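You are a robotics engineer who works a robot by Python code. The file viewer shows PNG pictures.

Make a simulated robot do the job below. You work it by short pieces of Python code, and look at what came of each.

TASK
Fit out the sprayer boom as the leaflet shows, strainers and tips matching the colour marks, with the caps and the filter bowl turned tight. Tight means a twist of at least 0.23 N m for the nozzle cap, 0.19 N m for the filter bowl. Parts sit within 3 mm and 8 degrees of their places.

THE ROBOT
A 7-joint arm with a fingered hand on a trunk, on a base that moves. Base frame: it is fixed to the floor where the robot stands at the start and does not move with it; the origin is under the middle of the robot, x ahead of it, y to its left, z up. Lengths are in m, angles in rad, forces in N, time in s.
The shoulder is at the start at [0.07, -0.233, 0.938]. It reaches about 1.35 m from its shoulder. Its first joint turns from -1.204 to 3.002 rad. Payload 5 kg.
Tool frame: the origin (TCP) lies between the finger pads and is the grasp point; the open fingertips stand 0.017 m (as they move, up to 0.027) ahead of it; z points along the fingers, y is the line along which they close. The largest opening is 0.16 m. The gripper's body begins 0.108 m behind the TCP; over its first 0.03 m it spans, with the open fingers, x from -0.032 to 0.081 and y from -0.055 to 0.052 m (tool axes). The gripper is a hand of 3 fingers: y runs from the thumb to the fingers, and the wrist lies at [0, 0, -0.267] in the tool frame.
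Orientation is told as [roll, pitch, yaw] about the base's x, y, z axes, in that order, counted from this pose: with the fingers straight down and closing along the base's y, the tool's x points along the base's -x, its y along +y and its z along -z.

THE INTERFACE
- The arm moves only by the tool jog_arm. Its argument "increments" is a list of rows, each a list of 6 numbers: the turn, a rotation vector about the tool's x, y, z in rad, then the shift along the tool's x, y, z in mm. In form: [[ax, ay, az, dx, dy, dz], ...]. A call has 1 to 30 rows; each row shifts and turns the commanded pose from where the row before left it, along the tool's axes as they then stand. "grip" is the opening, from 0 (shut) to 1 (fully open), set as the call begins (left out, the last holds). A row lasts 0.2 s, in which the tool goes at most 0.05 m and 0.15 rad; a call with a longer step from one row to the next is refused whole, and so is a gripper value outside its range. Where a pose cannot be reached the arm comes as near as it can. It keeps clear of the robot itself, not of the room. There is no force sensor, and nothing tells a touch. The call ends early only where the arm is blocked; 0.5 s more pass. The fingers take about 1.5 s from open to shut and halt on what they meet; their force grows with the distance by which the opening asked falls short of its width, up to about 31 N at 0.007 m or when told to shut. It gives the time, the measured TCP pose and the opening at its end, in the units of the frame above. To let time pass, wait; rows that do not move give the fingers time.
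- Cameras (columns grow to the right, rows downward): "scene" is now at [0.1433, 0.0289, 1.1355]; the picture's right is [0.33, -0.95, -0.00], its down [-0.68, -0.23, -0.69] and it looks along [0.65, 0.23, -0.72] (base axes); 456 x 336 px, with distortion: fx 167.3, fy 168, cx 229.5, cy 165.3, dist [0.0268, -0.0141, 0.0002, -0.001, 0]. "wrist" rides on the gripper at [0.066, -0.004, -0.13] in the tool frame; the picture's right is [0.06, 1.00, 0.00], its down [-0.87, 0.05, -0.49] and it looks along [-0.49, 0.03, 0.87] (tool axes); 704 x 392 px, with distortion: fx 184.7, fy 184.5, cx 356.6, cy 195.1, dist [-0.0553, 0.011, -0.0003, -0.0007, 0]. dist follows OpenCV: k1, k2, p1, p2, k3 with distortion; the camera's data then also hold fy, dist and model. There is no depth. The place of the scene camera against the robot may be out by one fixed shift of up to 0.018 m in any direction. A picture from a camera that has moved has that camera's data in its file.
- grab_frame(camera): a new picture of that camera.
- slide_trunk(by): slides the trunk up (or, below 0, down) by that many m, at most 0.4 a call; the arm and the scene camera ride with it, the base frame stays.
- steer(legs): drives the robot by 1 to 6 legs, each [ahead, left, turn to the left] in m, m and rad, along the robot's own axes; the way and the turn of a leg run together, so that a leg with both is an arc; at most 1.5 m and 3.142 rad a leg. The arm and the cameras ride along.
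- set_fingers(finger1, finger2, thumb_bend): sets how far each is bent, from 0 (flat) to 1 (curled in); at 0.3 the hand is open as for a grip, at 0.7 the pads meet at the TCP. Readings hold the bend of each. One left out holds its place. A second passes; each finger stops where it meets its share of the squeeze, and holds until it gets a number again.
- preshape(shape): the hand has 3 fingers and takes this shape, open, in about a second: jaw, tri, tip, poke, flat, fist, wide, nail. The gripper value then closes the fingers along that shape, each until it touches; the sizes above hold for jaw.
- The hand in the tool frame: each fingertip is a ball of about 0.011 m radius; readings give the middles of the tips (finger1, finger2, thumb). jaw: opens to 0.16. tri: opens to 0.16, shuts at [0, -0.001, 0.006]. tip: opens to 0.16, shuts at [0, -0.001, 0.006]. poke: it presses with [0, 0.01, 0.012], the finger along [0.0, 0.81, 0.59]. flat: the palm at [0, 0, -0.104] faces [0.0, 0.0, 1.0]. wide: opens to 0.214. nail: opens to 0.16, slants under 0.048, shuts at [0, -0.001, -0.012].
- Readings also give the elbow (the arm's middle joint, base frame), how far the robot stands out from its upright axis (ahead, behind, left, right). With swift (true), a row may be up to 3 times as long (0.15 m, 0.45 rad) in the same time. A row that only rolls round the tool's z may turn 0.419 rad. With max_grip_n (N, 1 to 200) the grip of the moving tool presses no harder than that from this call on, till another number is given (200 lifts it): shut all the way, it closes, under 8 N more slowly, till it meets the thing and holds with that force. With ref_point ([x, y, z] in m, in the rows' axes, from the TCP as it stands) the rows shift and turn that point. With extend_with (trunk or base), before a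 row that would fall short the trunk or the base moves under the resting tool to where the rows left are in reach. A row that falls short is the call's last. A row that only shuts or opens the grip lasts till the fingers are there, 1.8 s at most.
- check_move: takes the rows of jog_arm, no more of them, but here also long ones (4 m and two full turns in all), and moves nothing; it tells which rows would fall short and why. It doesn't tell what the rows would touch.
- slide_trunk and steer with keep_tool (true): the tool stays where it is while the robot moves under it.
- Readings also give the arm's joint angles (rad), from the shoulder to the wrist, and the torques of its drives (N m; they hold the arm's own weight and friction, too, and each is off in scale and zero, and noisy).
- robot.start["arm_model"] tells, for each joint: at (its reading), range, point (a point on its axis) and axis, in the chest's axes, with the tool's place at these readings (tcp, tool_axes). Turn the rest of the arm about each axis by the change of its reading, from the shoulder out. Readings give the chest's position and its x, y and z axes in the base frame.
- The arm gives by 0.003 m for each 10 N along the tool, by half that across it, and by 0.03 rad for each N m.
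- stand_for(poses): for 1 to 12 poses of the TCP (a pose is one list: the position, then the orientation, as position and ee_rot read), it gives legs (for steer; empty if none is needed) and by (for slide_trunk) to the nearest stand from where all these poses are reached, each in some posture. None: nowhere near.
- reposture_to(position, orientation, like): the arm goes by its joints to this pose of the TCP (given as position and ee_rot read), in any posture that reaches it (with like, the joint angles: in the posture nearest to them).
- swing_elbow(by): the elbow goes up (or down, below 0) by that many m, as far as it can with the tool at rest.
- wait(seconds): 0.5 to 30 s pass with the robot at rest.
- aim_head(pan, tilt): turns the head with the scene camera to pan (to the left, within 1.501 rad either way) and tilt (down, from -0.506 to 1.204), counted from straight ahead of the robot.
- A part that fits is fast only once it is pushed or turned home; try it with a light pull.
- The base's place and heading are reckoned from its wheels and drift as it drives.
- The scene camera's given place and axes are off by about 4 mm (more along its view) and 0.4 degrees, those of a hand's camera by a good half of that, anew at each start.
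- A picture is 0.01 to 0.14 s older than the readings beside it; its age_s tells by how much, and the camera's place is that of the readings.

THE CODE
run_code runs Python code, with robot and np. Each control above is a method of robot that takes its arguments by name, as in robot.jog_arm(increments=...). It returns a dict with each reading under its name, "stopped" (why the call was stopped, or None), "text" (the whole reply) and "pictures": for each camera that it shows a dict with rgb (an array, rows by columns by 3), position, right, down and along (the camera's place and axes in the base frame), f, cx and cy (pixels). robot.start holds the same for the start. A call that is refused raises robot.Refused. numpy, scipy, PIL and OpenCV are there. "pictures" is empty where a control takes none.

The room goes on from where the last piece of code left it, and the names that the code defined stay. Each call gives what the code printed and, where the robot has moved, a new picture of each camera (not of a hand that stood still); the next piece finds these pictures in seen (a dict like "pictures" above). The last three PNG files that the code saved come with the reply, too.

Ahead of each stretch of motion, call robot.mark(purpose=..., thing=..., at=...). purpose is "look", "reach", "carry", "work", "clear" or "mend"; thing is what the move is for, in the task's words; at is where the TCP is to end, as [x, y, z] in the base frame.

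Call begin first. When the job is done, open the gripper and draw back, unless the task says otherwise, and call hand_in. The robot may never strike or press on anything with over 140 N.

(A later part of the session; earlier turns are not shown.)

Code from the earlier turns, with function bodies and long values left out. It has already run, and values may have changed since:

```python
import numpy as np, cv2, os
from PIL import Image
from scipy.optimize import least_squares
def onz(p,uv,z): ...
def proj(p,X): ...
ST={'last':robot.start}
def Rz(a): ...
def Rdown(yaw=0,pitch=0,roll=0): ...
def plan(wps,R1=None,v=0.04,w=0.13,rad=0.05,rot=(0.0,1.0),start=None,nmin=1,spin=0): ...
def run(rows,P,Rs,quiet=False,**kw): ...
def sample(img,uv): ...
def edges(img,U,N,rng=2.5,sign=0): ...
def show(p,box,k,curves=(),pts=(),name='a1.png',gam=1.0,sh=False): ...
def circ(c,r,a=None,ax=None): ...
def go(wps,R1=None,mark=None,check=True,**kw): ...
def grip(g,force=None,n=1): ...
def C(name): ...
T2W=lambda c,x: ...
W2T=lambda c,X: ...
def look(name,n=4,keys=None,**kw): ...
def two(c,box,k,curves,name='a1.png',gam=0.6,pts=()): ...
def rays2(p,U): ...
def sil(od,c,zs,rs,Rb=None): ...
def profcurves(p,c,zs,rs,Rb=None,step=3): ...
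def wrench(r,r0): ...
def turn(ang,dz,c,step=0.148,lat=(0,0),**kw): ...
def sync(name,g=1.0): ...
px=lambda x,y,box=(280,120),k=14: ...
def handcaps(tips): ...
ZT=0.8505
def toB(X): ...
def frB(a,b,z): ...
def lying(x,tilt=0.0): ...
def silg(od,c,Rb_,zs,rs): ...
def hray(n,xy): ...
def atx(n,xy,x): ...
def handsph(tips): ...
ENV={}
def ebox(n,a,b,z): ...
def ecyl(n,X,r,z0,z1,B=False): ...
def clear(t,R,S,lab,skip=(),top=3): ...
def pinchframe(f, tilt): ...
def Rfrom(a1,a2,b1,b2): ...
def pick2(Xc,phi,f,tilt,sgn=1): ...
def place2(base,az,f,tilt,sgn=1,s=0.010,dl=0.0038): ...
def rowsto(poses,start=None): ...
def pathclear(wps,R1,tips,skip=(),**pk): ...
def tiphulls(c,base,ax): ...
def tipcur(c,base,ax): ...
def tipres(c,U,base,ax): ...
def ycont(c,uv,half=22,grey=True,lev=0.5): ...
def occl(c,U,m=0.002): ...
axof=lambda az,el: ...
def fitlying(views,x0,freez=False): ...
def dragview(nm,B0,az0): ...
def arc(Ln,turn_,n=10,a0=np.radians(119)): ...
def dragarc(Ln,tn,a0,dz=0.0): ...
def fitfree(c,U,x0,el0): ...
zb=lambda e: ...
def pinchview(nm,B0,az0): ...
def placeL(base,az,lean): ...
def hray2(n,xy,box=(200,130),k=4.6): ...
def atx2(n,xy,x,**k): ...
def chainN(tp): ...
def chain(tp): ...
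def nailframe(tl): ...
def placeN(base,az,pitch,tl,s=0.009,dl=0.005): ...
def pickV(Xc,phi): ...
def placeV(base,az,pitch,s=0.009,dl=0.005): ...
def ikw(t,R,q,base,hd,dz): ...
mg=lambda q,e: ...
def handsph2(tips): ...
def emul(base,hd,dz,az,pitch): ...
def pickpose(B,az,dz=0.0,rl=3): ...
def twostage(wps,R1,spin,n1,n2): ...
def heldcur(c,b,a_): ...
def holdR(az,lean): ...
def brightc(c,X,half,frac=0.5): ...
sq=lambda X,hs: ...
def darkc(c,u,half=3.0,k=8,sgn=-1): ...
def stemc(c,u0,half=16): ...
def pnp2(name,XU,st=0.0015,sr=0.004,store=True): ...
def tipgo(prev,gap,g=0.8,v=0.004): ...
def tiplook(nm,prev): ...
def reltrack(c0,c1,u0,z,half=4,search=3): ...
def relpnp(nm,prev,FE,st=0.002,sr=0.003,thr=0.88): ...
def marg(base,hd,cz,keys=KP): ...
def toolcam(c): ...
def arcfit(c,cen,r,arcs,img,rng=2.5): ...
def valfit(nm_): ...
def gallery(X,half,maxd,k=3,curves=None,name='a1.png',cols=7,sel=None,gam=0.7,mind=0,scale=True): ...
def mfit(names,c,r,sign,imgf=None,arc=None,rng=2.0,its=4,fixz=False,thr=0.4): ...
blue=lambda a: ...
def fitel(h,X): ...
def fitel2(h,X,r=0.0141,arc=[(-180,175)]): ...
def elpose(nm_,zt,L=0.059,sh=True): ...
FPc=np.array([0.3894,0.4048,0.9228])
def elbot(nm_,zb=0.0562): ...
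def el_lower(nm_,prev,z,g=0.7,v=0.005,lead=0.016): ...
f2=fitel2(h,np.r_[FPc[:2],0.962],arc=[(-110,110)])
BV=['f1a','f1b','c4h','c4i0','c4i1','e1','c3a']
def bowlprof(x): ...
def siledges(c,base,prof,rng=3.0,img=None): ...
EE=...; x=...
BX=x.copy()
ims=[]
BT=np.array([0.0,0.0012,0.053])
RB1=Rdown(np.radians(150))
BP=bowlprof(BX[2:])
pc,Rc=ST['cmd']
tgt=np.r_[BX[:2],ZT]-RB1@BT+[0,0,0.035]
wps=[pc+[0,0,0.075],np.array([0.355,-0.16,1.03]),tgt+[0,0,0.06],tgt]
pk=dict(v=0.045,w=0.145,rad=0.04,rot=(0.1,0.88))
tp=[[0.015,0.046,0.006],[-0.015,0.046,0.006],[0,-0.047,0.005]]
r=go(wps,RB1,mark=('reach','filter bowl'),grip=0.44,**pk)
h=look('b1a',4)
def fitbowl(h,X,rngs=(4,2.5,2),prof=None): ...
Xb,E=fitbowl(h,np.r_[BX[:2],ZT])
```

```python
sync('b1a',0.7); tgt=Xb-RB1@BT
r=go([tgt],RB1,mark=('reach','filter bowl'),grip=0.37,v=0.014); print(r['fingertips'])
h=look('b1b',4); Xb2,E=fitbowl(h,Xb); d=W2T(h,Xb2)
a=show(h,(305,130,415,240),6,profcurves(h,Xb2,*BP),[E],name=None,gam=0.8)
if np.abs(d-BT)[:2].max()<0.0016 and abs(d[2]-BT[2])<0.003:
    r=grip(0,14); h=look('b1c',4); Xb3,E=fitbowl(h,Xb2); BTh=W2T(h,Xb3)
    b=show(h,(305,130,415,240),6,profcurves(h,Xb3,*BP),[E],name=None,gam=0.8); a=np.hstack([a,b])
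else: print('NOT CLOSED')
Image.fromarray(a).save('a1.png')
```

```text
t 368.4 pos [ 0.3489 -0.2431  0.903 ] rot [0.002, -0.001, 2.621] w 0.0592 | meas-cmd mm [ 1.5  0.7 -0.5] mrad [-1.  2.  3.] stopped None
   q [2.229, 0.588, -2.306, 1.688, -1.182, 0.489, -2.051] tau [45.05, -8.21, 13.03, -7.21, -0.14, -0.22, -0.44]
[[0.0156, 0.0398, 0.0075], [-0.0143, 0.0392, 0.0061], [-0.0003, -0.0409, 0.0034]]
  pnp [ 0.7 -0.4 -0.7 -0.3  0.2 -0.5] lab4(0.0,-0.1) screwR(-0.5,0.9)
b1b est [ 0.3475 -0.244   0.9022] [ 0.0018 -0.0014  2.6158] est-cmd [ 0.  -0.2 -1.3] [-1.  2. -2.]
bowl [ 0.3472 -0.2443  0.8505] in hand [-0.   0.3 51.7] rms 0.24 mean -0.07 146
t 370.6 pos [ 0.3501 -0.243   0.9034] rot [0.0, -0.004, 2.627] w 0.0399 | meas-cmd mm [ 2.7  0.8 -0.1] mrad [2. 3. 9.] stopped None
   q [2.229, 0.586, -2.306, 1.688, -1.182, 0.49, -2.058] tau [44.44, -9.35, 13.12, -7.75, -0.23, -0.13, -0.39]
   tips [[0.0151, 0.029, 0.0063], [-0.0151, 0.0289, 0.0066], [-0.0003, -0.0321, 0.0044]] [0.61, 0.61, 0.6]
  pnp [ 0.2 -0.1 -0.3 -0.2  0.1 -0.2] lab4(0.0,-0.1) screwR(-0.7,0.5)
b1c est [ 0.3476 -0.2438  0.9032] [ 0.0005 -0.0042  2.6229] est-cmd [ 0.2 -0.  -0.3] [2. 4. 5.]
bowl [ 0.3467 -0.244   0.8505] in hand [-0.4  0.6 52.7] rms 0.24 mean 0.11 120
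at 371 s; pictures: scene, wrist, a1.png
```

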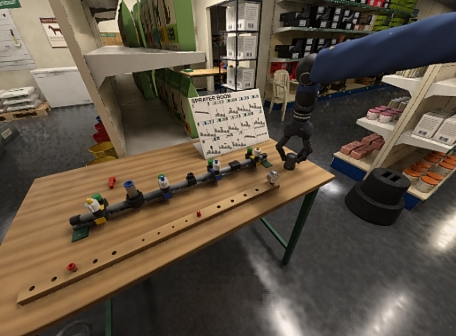

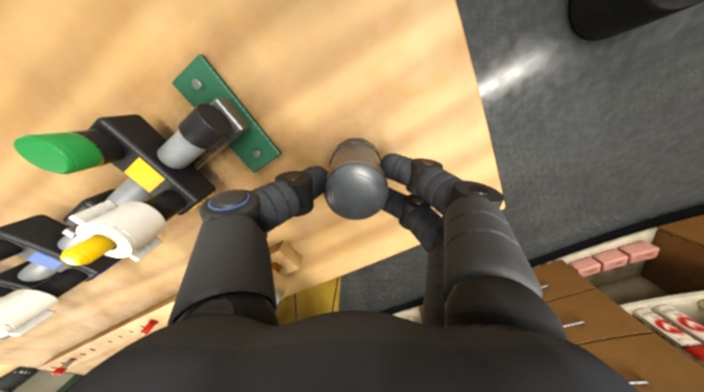

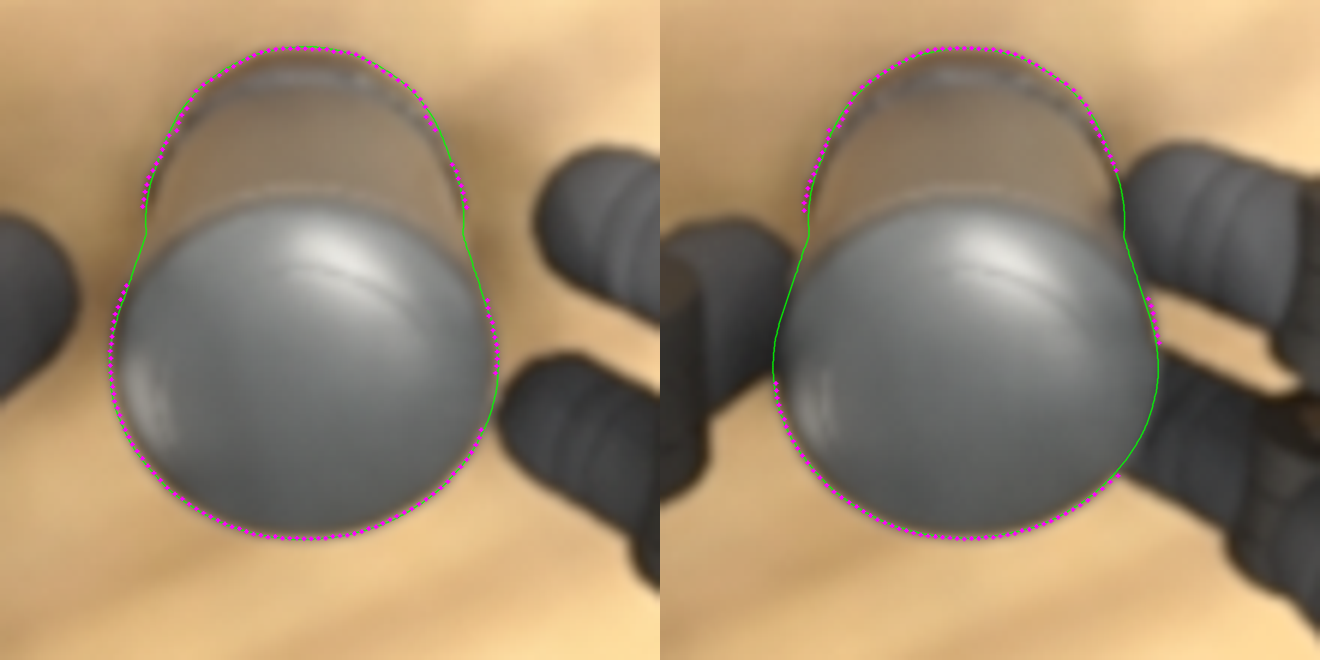

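```python
BTh=np.array([-0.0002,0.0006,0.0522]); ENV.pop('bowl',None); RB2=Rdown(np.radians(240))
h=sync('b1c',0.5); pc=ST['cmd'][0]; tgt=np.r_[FPc[:2],0.972]-RB2@BTh
wps=[pc+[0,0,0.075],np.array([0.35,-0.18,1.06]),np.array([0.385,0.34,1.062]),tgt+[0,0,0.03],tgt]; pk=dict(v=0.04,w=0.13,rad=0.04,rot=(0.15,0.85))
rows,P,Rs=plan(wps,RB2,**pk); print(len(rows))
S,lab=handsph(ST['last']['fingertips']); ring=[np.r_[BTh+[0.022*np.cos(a),0.022*np.sin(a),-s],0.004] for a in np.linspace(0,6.28,16,endpoint=False) for s in (0.004,0.03)]; S=np.vstack([S]+ring); lab=lab+['bw']*len(ring)
print(sorted((float(clear(P[i],Rs[i],S,lab,skip=[('bw','table')],top=1)[0][0]),i,clear(P[i],Rs[i],S,lab,skip=[('bw','table')],top=1)[0][1:]) for i in range(len(P)))[:6])
r=go(wps,RB2,mark=('carry','filter bowl'),**pk); print(r['fingertips']); FREE=r
h=look('b1d',4); print('bottom - post',(T2W(h,BTh)-FPc)*1000)
def bowlview(h,name='a1.png'):
    tc=toolcam(h); Rf=np.diag([1.,-1,-1])
    two(h,(305,115,415,235),6,profcurves(tc,BTh,*BP,Rb=Rf)+[proj(h,circ(np.r_[FPc[:2],0.9167],0.02)),proj(h,circ(np.r_[FPc[:2],0.903],0.025))],gam=0.6,name=name)
bowlview(h)
```

```text
22
[(11.6, 22, ('elem', 'bw')), (23.8, 21, ('elem', 'bw')), (35.8, 0, ('table', 'f2ball')), (38.9, 13, ('tip3', 'bw')), (39.3, 12, ('tip3', 'bw')), (39.7, 18, ('tip2', 'bw'))]
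t 376.2 pos [0.3898 0.4052 1.0252] rot [0.0, 0.002, -2.095] w 0.0399 | meas-cmd mm [ 0.8 -0.1  1. ] mrad [ 2. -1. -1.] stopped None
   q [2.382, -0.185, -1.894, 1.614, -1.018, 0.768, -2.728] tau [35.11, 22.08, 9.56, -11.92, -0.13, -0.17, -0.44]
[[0.0151, 0.029, 0.0063], [-0.0151, 0.0289, 0.0066], [-0.0003, -0.0321, 0.0044]]
  pnp [ 0.1 -0.2  0.1  0.4  0.6 -0.1] screwL(-0.5,0.7) sR(-0.2,-0.1) gp(0.1,-0.1) val1(0.3,0.1)
b1d est [0.3899 0.4035 1.0248] [-0.0011  0.0017 -2.0979] est-cmd [ 0.9 -1.8  0.6] [ 2.  0. -4.]
bottom - post [ 0.8773 -1.6486 49.7976]
at 376 s; pictures: scene, wrist, a1.png
```

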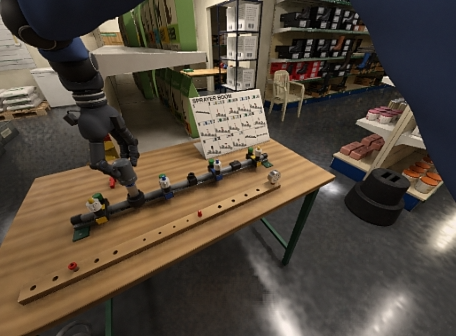

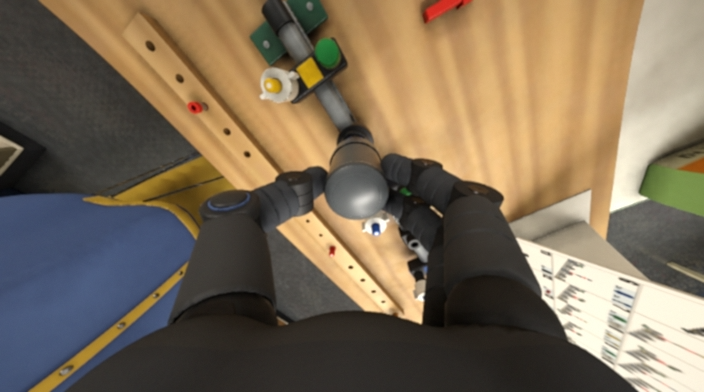

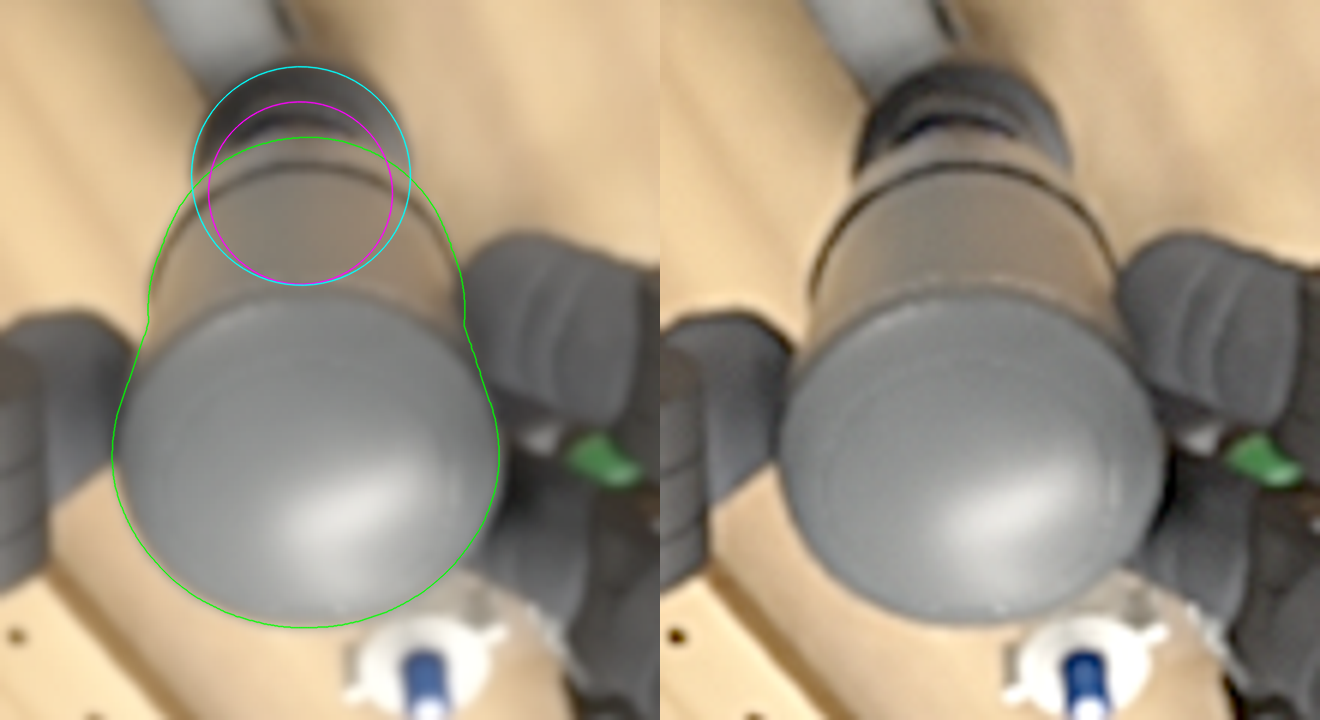

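```python
def bowl_lower(nm_,prev,z,g=0.7,v=0.012,lead=0.04):
    h=sync(prev,g); tgt=np.r_[FPc[:2],z]-RB2@BTh
    r=go([tgt+[0,0,lead],tgt],RB2,mark=('carry' if z>0.918 else 'work','filter bowl'),v=v,rad=0.003,rot=(0,0.3)); wrench(r,FREE); print(r['fingertips'])
    h=look(nm_,4); print('bottom - axis',np.round((T2W(h,BTh)-np.r_[FPc[:2],0])*1000,1)); bowlview(h); return h
h=bowl_lower('b1e','b1d',0.921)
def bowlfit(nm_):
    c=C(nm_); a=c['rgb'].astype(float); tc=toolcam(c)
    ct,E1,e1=arcfit(c,BTh-[0,0,0.066],0.0235,[(160,250),(-50,50)],blue(a),rng=2.0)
    ang=np.radians(np.arange(-80,66,5)); cen=BTh-[0,0,0.0156]; r=0.0245
    for it in range(3):
        U=proj(tc,circ(cen,r,ang)); N=U-proj(tc,cen); N/=np.linalg.norm(N,axis=1)[:,None]; s=np.arange(-2.5,2.51,0.1)
        pr=np.array([sample(blue(a),U+N*x) for x in s]).T; E=U+N*s[pr.argmax(1)][:,None]
        X=np.array([onz(tc,u,cen[2]) for u in E])[:,:2]
        so=least_squares(lambda x:(np.linalg.norm(X-x,axis=1)-r)*1000,cen[:2],x_scale=0.001,loss='soft_l1',f_scale=0.2); cen[:2]=so.x
    print(nm_,'top',np.round(ct*1000,2),round(e1,2),'ring',np.round(cen*1000,2),round(np.std(so.fun),2)); return ct,cen
for n_ in ['b1b','b1c','b1d','b1e']: bowlfit(n_)
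```

```text
t 377.8 pos [0.3894 0.4083 0.973 ] rot [0.002, -0.002, -2.088] w 0.0395 | meas-cmd mm [ 0.4  3.  -0.2] mrad [-3. -1.  6.] stopped None
   q [2.325, -0.201, -1.913, 1.649, -0.99, 0.688, -2.695] tau [36.46, 21.81, 10.3, -10.5, -0.15, -0.2, -0.42]
   push N [-2.  -0.5 -0.3] twist(cw) 0.02
[[0.0151, 0.029, 0.0063], [-0.0151, 0.0289, 0.0066], [-0.0003, -0.0321, 0.0044]]
  pnp [-0.1 -1.4  0.4 -0.   0.6  0.3] screwL(-0.5,0.8) sR(-0.1,0.0) val1(0.2,-0.0)
b1e est [0.3892 0.406  0.9734] [ 0.003  -0.0007 -2.0913] est-cmd [0.2 0.8 0.2] [-2. -2.  3.]
bottom - axis [  0.3   0.6 921.2]
b1b top [ -0.59   0.63 -13.8 ] 0.07 ring [-0.26  0.3  36.6 ] 0.15
b1c top [ -0.57   0.79 -13.8 ] 0.11 ring [-0.2   0.56 36.6 ] 0.45
b1d top [ -0.59   0.84 -13.8 ] 0.13 ring [-0.24  0.87 36.6 ] 0.46
b1e top [ -0.7    0.96 -13.8 ] 0.13 ring [ 0.11  0.66 36.6 ] 0.32
at 378 s; pictures: scene, wrist, a1.png
```

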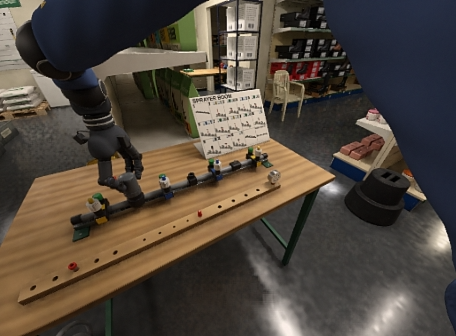

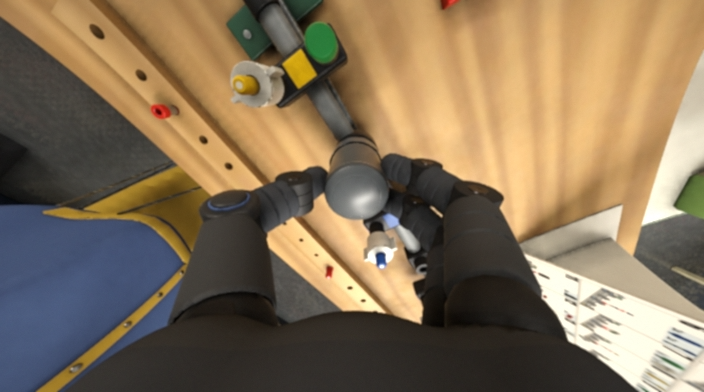

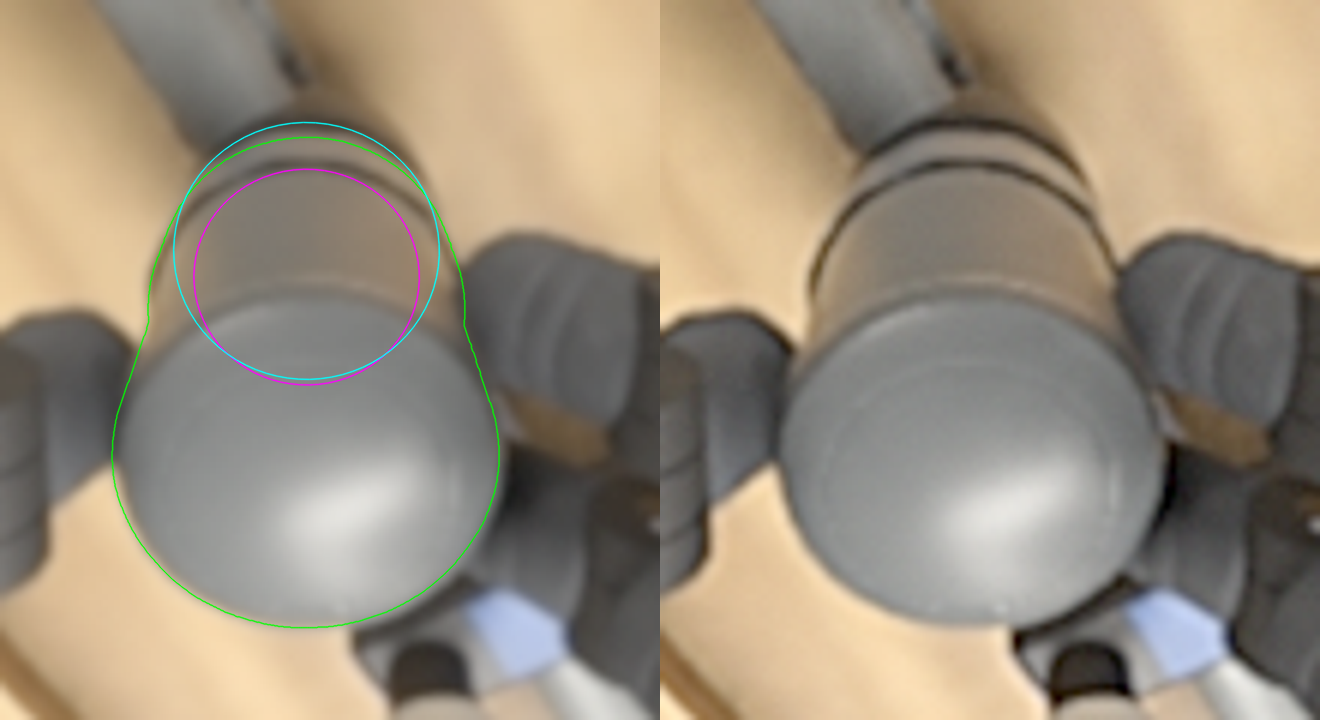

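```python
BTh=np.array([-0.0002,0.0007,0.0522]); FREE=ST['last']
h=bowl_lower('b1f','b1e',0.9125,g=0.75,v=0.003,lead=0.0065); bowlfit('b1f')
```

```text
t 379.2 pos [0.3884 0.4066 0.9647] rot [0.004, -0.002, -2.088] w 0.0395 | meas-cmd mm [-0.5  1.3  0. ] mrad [-4. -2.  6.] stopped None
   q [2.314, -0.202, -1.916, 1.655, -0.986, 0.674, -2.69] tau [36.84, 20.64, 9.84, -10.36, -0.31, 0.08, -0.45]
   push N [-0.2 -0.5 -0. ] twist(cw) -0.03
[[0.0151, 0.029, 0.0063], [-0.0151, 0.0289, 0.0066], [-0.0003, -0.0321, 0.0044]]
  pnp [ 0.3 -0.9  0.5  0.   0.7 -0. ] screwL(-0.3,0.9) sR(-0.1,-0.0) val1(0.2,-0.1)
b1f est [0.3892 0.4053 0.9643] [ 0.0031 -0.0013 -2.0916] est-cmd [ 0.3  0.  -0.4] [-3. -2.  3.]
bottom - axis [  0.4  -0.1 912.1]
b1f top [ -0.37   0.79 -13.8 ] 0.21 ring [-0.23  0.91 36.6 ] 0.5
at 379 s; pictures: scene, wrist, a1.png
```

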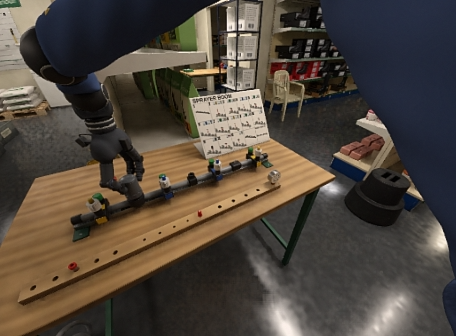

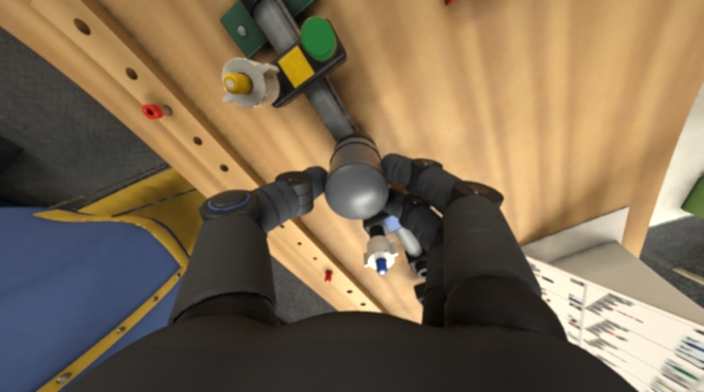

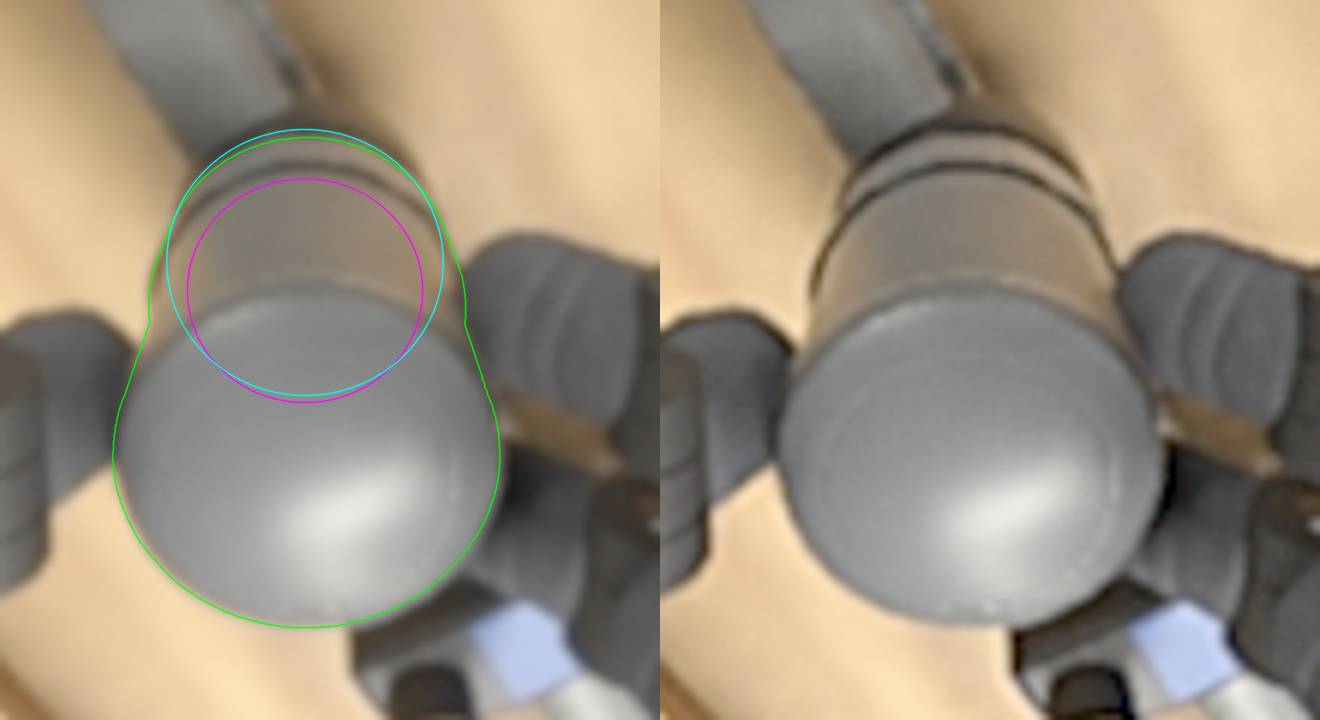

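```python
pc,_=ST['cmd']
r=go([pc+[0,0,-0.0065]],mark=('work','filter bowl'),v=0.002); wrench(r,FREE); print(r['fingertips'])
h=look('b1g',4); print('bottom - axis',np.round((T2W(h,BTh)-np.r_[FPc[:2],0])*1000,1)); bowlview(h); bowlfit('b1g')
```

```text
t 380.3 pos [0.3882 0.4063 0.9625] rot [0.004, 0.002, -2.09] w 0.0398 | meas-cmd mm [-0.7  1.   4.3] mrad [-0. -4.  4.] stopped None
   q [2.313, -0.202, -1.918, 1.655, -0.984, 0.672, -2.69] tau [30.06, 15.84, 5.99, -6.27, -0.13, -0.22, -0.4]
   push N [  0.2   0.3 -13.9] twist(cw) 0.02
[[0.0151, 0.029, 0.0063], [-0.0151, 0.0289, 0.0066], [-0.0003, -0.0321, 0.0044]]
  pnp [ 0.4 -0.9  0.3 -0.1  0.4  0.4] screwL(-0.5,1.1) sR(-0.0,0.0) val1(0.2,-0.1)
b1g est [0.3892 0.4051 0.9635] [ 0.0039  0.0018 -2.0932] est-cmd [ 0.3 -0.2  5.3] [-0. -4.  1.]
bottom - axis [  0.6  -0.3 911.3]
b1g top [ -0.7    0.59 -13.8 ] 0.21 ring [-0.52  0.76 36.6 ] 0.47
at 380 s; pictures: scene, wrist, a1.png
```

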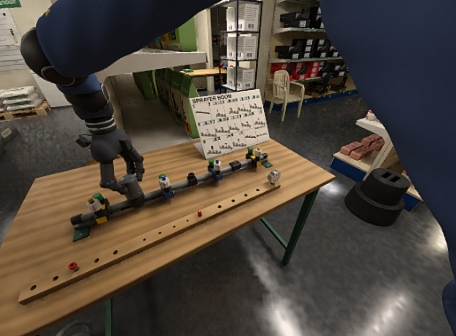

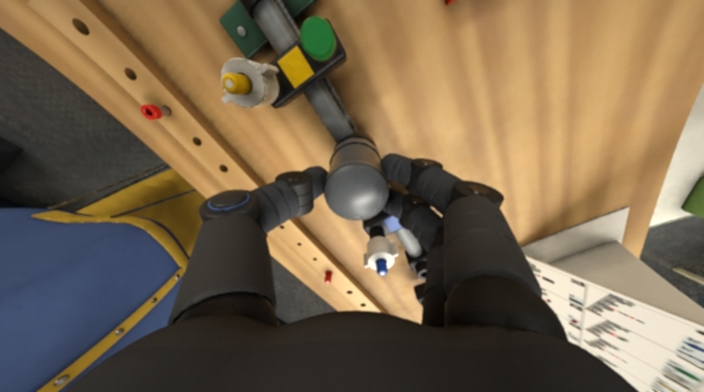

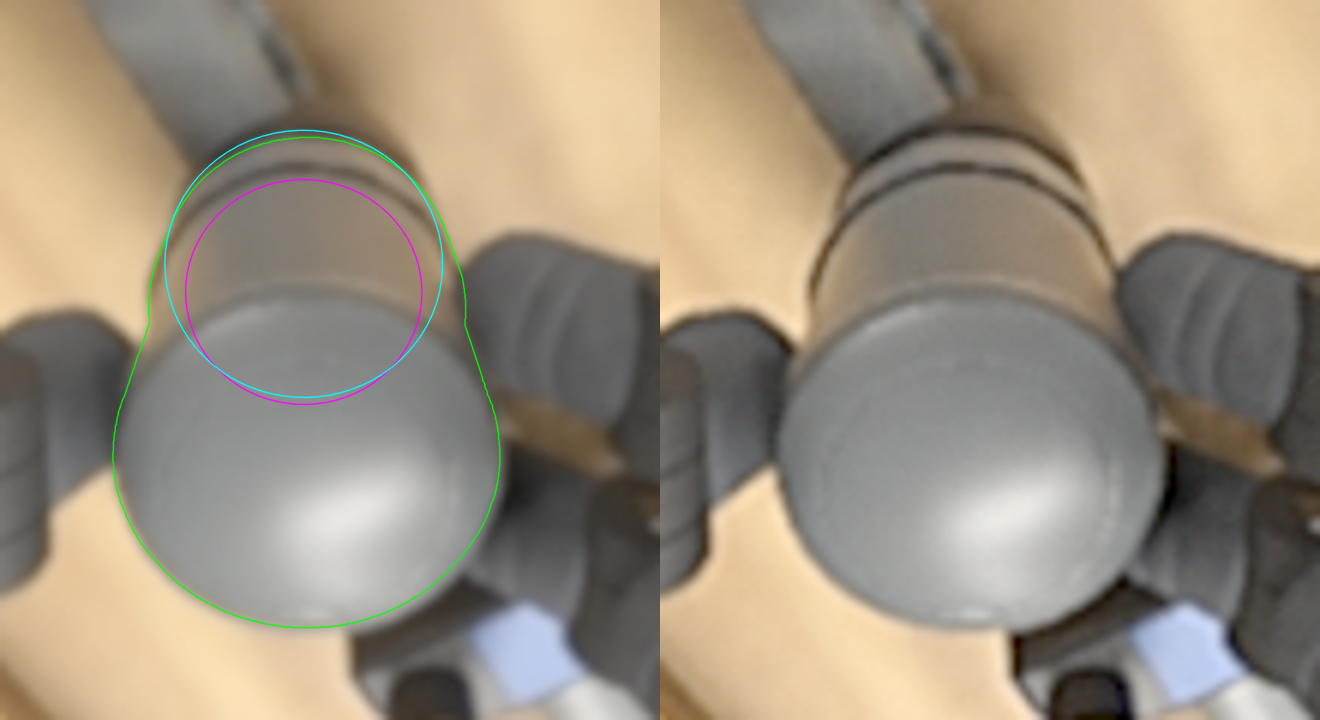

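```python
def bowlturn(nm_,ang,dz,lat=(0,0),step=0.25,force=20,c=(-0.0003,0.0007)):
    r=turn(ang,dz,c,step=step,lat=lat,thing='filter bowl',grip=0,max_grip_n=force); wrench(r,FREE); print('twist %.2f'%(r['joint torques'][6]+0.44),r['fingertips'])
    h=look(nm_,4); print('bottom - axis',np.round((T2W(h,BTh)-np.r_[FPc[:2],0])*1000,1),'meas z',r['position'][2]); bowlview(h); bowlfit(nm_); return h
h=bowlturn('b1h',1.6,-0.001,step=0.145)
```

```text
t 383.1 pos [0.3909 0.4063 0.9625] rot [0.003, 0.004, 2.594] w 0.0397 | meas-cmd mm [0.9 1.1 3.3] mrad [-5. -2.  5.] stopped None
   q [2.18, -0.178, -1.775, 1.618, -1.218, 0.576, -1.183] tau [34.92, 16.07, 9.13, -6.89, -0.62, -0.3, -0.49]
   push N [-3.1 -0.9 -6.1] twist(cw) -0.07
twist -0.05 [[0.0149, 0.028, 0.0058], [-0.0151, 0.0289, 0.0066], [-0.0003, -0.0321, 0.0044]]
  pnp [-0.  -0.4  0.4  0.3  0.4  1.5] sR(0.2,0.2) gp(-0.0,-0.1)
b1h est [0.3904 0.4053 0.9624] [0.0026 0.0044 2.5915] est-cmd [0.4 0.1 3.2] [-4. -2.  3.]
bottom - axis [  0.6  -0.3 910.2] meas z 0.9625
b1h top [ -0.75   0.43 -13.8 ] 0.27 ring [-0.66 -0.56 36.6 ] 1.15
at 383 s; pictures: scene, wrist, a1.png
```

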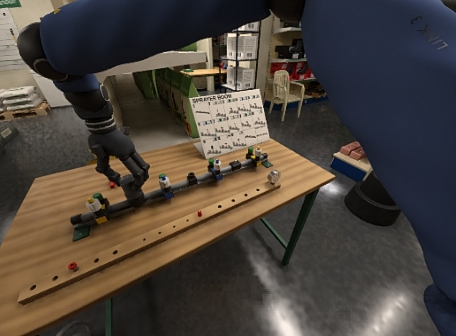

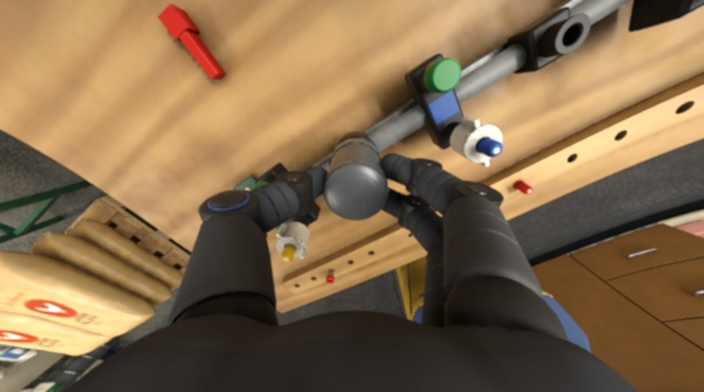

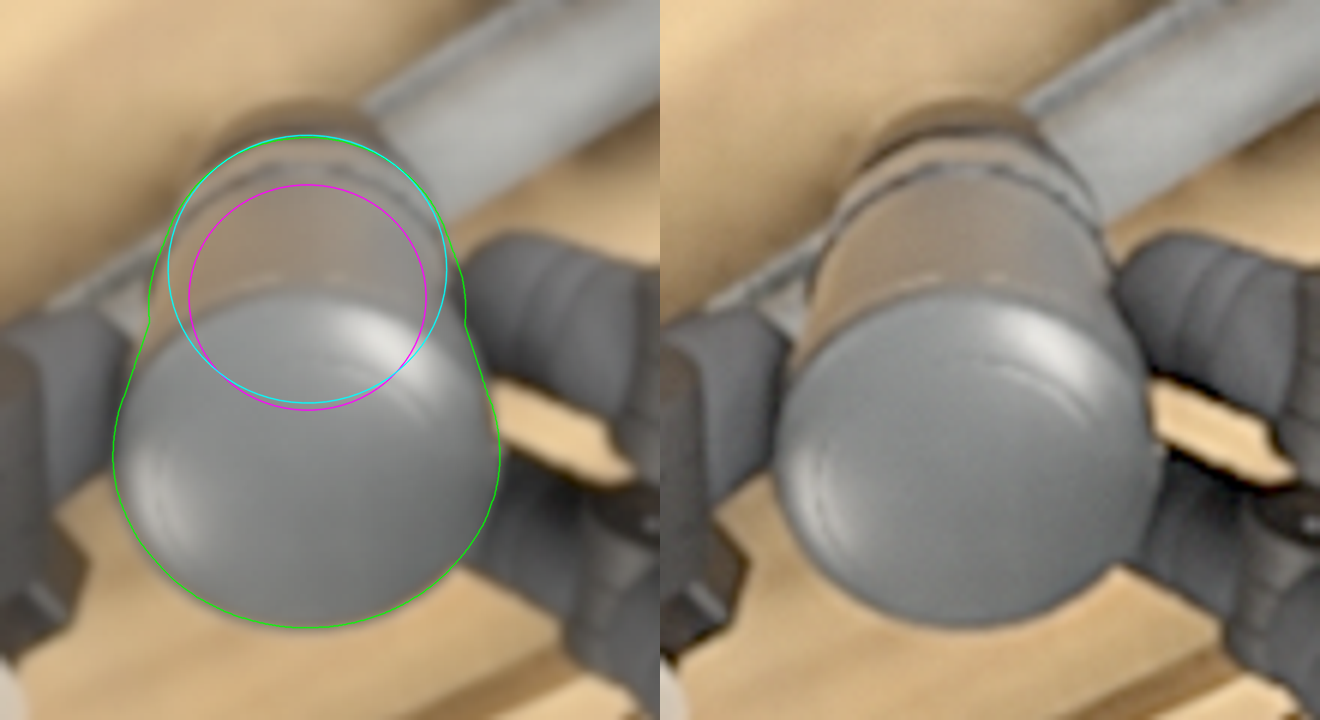

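```python
h=bowlturn('b1i',2.0,0.0007,lat=(0.0003,0),step=0.2)
```

```text
t 385.4 pos [0.3905 0.4047 0.9614] rot [-0.002, -0.003, 0.594] w 0.0391 | meas-cmd mm [0.7 0.7 2.9] mrad [ 0. -4.  5.] stopped None
   q [2.185, -0.175, -1.784, 1.625, -1.201, 0.579, 0.822] tau [34.83, 15.98, 10.03, -7.92, -0.01, -0.66, -0.61]
   push N [-2.   1.2 -5.5] twist(cw) -0.19
twist -0.17 [[0.0153, 0.0293, 0.0064], [-0.015, 0.0286, 0.0066], [-0.0006, -0.031, 0.0043]]
  pnp [ 0.1 -1.4 -0.2  1.6  0.4  2.9] sR(0.1,-0.1) gp(0.1,0.3) val2(-0.7,-0.4)
b1i est [0.3902 0.4038 0.9615] [ 0.0005 -0.0038  0.5926] est-cmd [ 0.4 -0.1  3. ] [ 3. -3.  4.]
bottom - axis [  0.7  -0.1 909.3] meas z 0.9614
b1i top [ -0.75   0.45 -13.8 ] 0.29 ring [-0.25  1.88 36.6 ] 1.24
at 385 s; pictures: scene, wrist, a1.png
```

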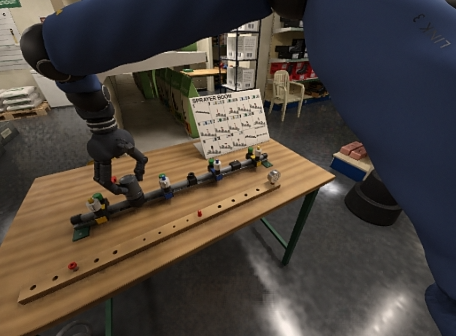

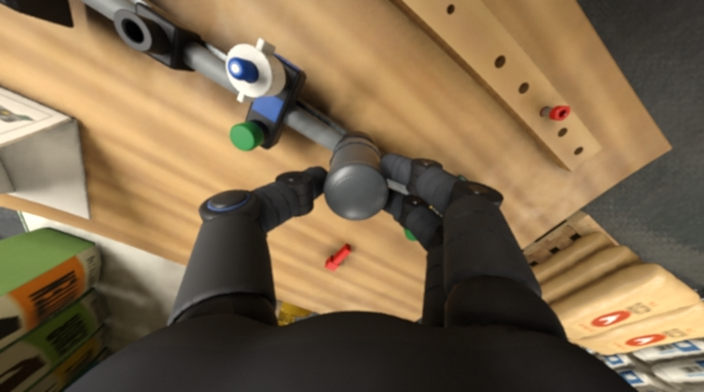

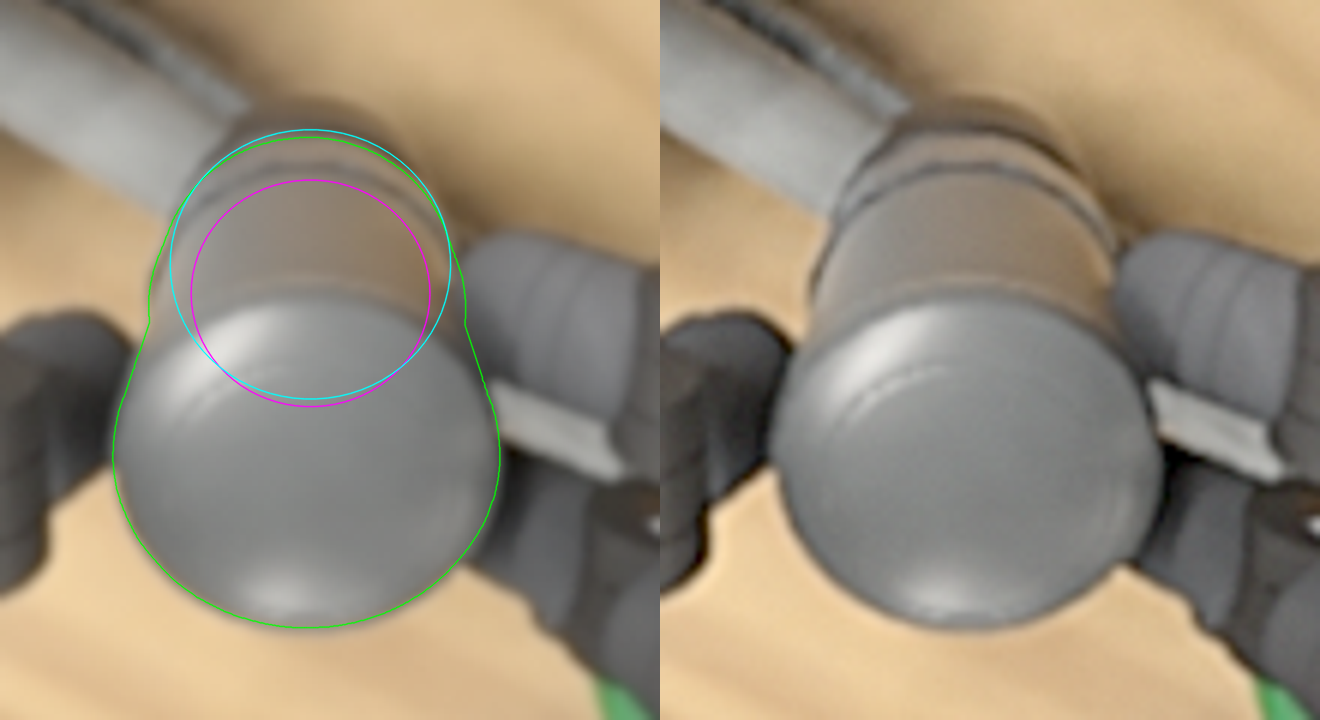

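```python
for i,a in enumerate([1.0,0.55,0.55]):
    r=turn(a,a*0.0004,(-0.0003,0.0007),step=0.14,thing='filter bowl',grip=0,max_grip_n=16); tw=r['joint torques'][6]+0.44; wrench(r,FREE); print('== twist %.2f'%tw,r['fingertips'])
    if tw>0.2: break
h=look('b1j',4); print('bottom - axis',np.round((T2W(h,BTh)-np.r_[FPc[:2],0])*1000,1)); bowlview(h); bowlfit('b1j')
```

```text
t 387.3 pos [0.3894 0.4065 0.9618] rot [0.001, -0.002, -0.405] w 0.0397 | meas-cmd mm [0.3 2.3 3.7] mrad [ 0. -2.  6.] stopped None
   q [2.164, -0.173, -1.761, 1.621, -1.234, 0.562, 1.812] tau [35.35, 14.35, 11.05, -7.04, 0.27, -0.2, -0.51]
   push N [-4.6  1.8 -5.1] twist(cw) -0.09
== twist -0.07 [[0.0151, 0.0285, 0.0061], [-0.0145, 0.0281, 0.0054], [-0.0005, -0.0319, 0.0044]]
t 388.4 pos [0.3891 0.4068 0.9615] rot [0.002, -0.005, -0.957] w 0.0392 | meas-cmd mm [0.2 2.2 3.6] mrad [-3. -5.  4.] stopped None
   q [2.168, -0.175, -1.766, 1.621, -1.232, 0.562, 2.365] tau [35.21, 14.77, 11.24, -7.69, 0.51, -0.31, -0.45]
   push N [-3.9  2.7 -4.9] twist(cw) -0.03
== twist -0.01 [[0.0151, 0.0285, 0.0061], [-0.0148, 0.0295, 0.0058], [-0.0005, -0.0319, 0.0044]]
t 389.5 pos [0.3886 0.4059 0.9604] rot [0.003, -0.003, -1.507] w 0.0392 | meas-cmd mm [-0.3  0.9  2.7] mrad [-3. -3.  4.] stopped None
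   q [2.154, -0.173, -1.751, 1.618, -1.253, 0.553, 2.906] tau [35.33, 15.46, 9.63, -6.58, -0.52, -0.45, -0.5]
   push N [-3.8 -0.5 -5.9] twist(cw) -0.08
== twist -0.06 [[0.0146, 0.029, 0.0062], [-0.0148, 0.0295, 0.0058], [-0.0005, -0.0319, 0.0044]]
  pnp [ 0.7  0.1  0.1 -0.1 -0.1  0.9] gp(0.2,0.0) val1(-0.0,-0.0)
b1j est [0.3892 0.405  0.9601] [ 0.0028 -0.0026 -1.5088] est-cmd [0.3 0.1 2.4] [-2. -3.  2.]
bottom - axis [  0.7  -0.  907.9]
b1j top [ -0.86   0.37 -13.8 ] 0.34 ring [-0.41  0.42 36.6 ] 0.49
at 389 s; pictures: scene, wrist, a1.png
```

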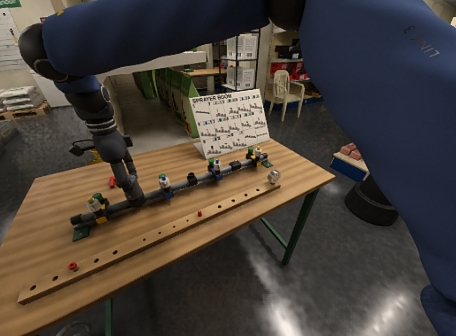

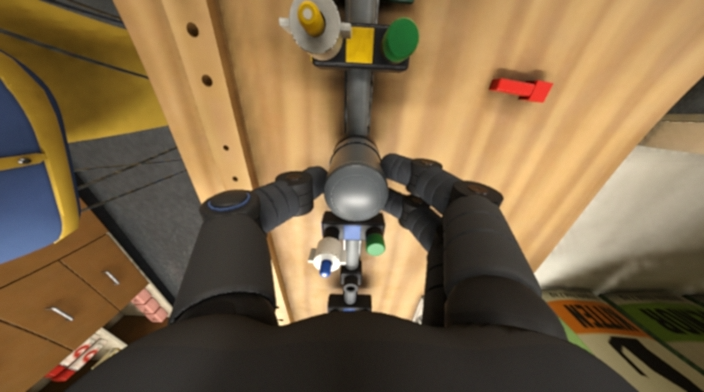

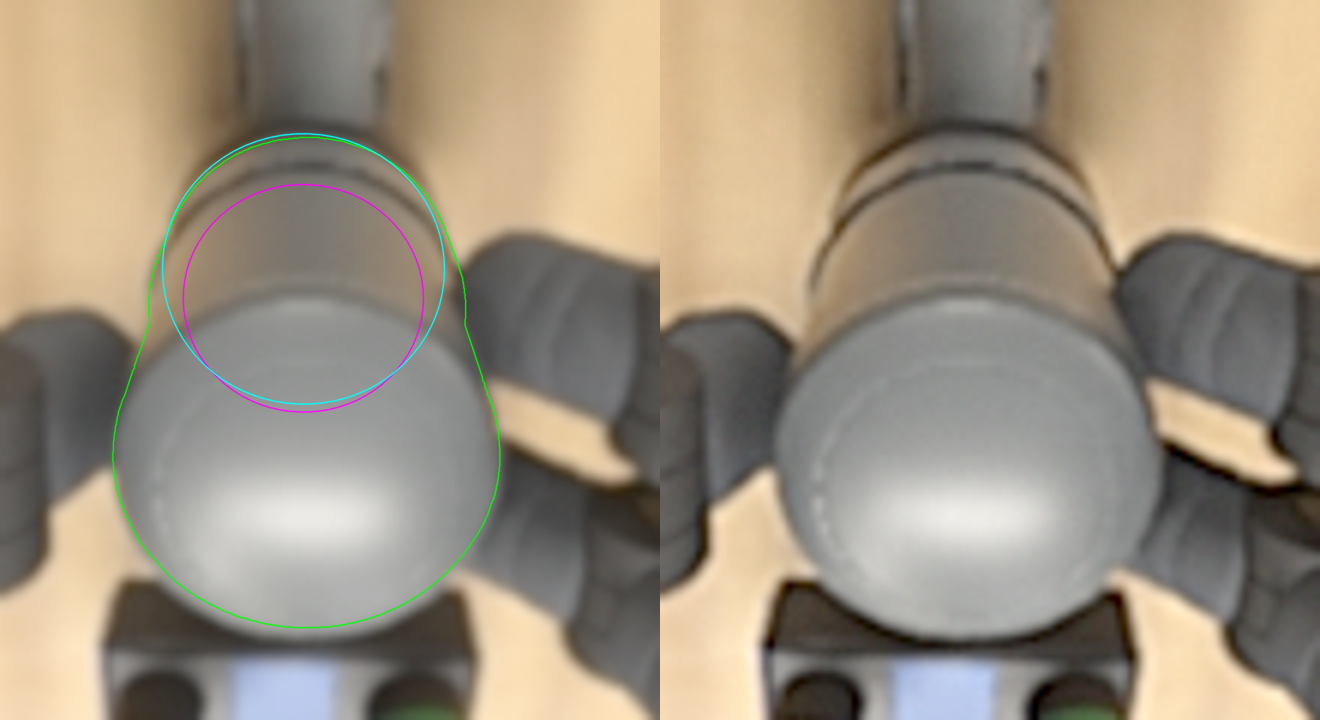

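```python
def rewind(ang,g=0.385):
    p0,Ra=ST['cmd']; n=int(np.ceil(ang/0.40))
    k=np.arange(n)+0.5; sp=np.minimum(1,np.minimum(k,n-k)/1.5+0.2); 
    while (sp/sp.sum()*ang).max()>0.41: n+=1; k=np.arange(n)+0.5; sp=np.minimum(1,np.minimum(k,n-k)/1.5+0.2)
    da=sp/sp.sum()*ang; rows=[[0,0,0,0,0,0]]+[[0,0,-float(a),0,0,0] for a in da]
    ck=robot.check_move(increments=rows); assert 'every row is in reach' in ck['text'],ck['text']
    Rs=[Ra,Ra]+[Ra@Rz(-a) for a in np.cumsum(da)]; P=np.array([p0]*len(Rs))
    robot.mark(purpose='work',thing='filter bowl',at=[float(x) for x in p0])
    return run(rows,P,Rs,grip=g)
r=rewind(5.6); print(r['fingertips'])
h=look('b1k',4); ct,cb=bowlfit('b1k'); print('axis in hand',W2T(h,np.r_[FPc[:2],0.9075])*1000); bowlview(h)
```

```text
t 394.4 pos [0.3891 0.4057 0.9581] rot [0.0, 0.001, -2.189] w 0.0614 | meas-cmd mm [0.2 0.7 0.4] mrad [ 1. -1.  5.] stopped None
   q [2.438, -0.248, -2.066, 1.684, -0.717, 0.744, -2.47] tau [34.2, 23.66, 7.18, -11.47, -0.26, -0.17, -0.43]
[[0.0148, 0.0408, 0.0066], [-0.0151, 0.0412, 0.0064], [0.0002, -0.0436, 0.0053]]
  pnp [ 0.4 -1.1  0.4  0.   0.6  0.2] screwL(-0.3,1.1) sR(-0.1,0.0) val1(0.2,-0.1)
b1k est [0.3895 0.4042 0.9579] [ 0.0003  0.0008 -2.1922] est-cmd [ 0.6 -0.8  0.2] [ 0. -1.  2.]
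b1k top [ -1.56  -0.84 -13.8 ] 0.36 ring [-0.6   0.54 36.6 ] 0.79
axis in hand [ 0.3713 -0.4576 50.3877]
at 394 s; pictures: scene, wrist, a1.png
```

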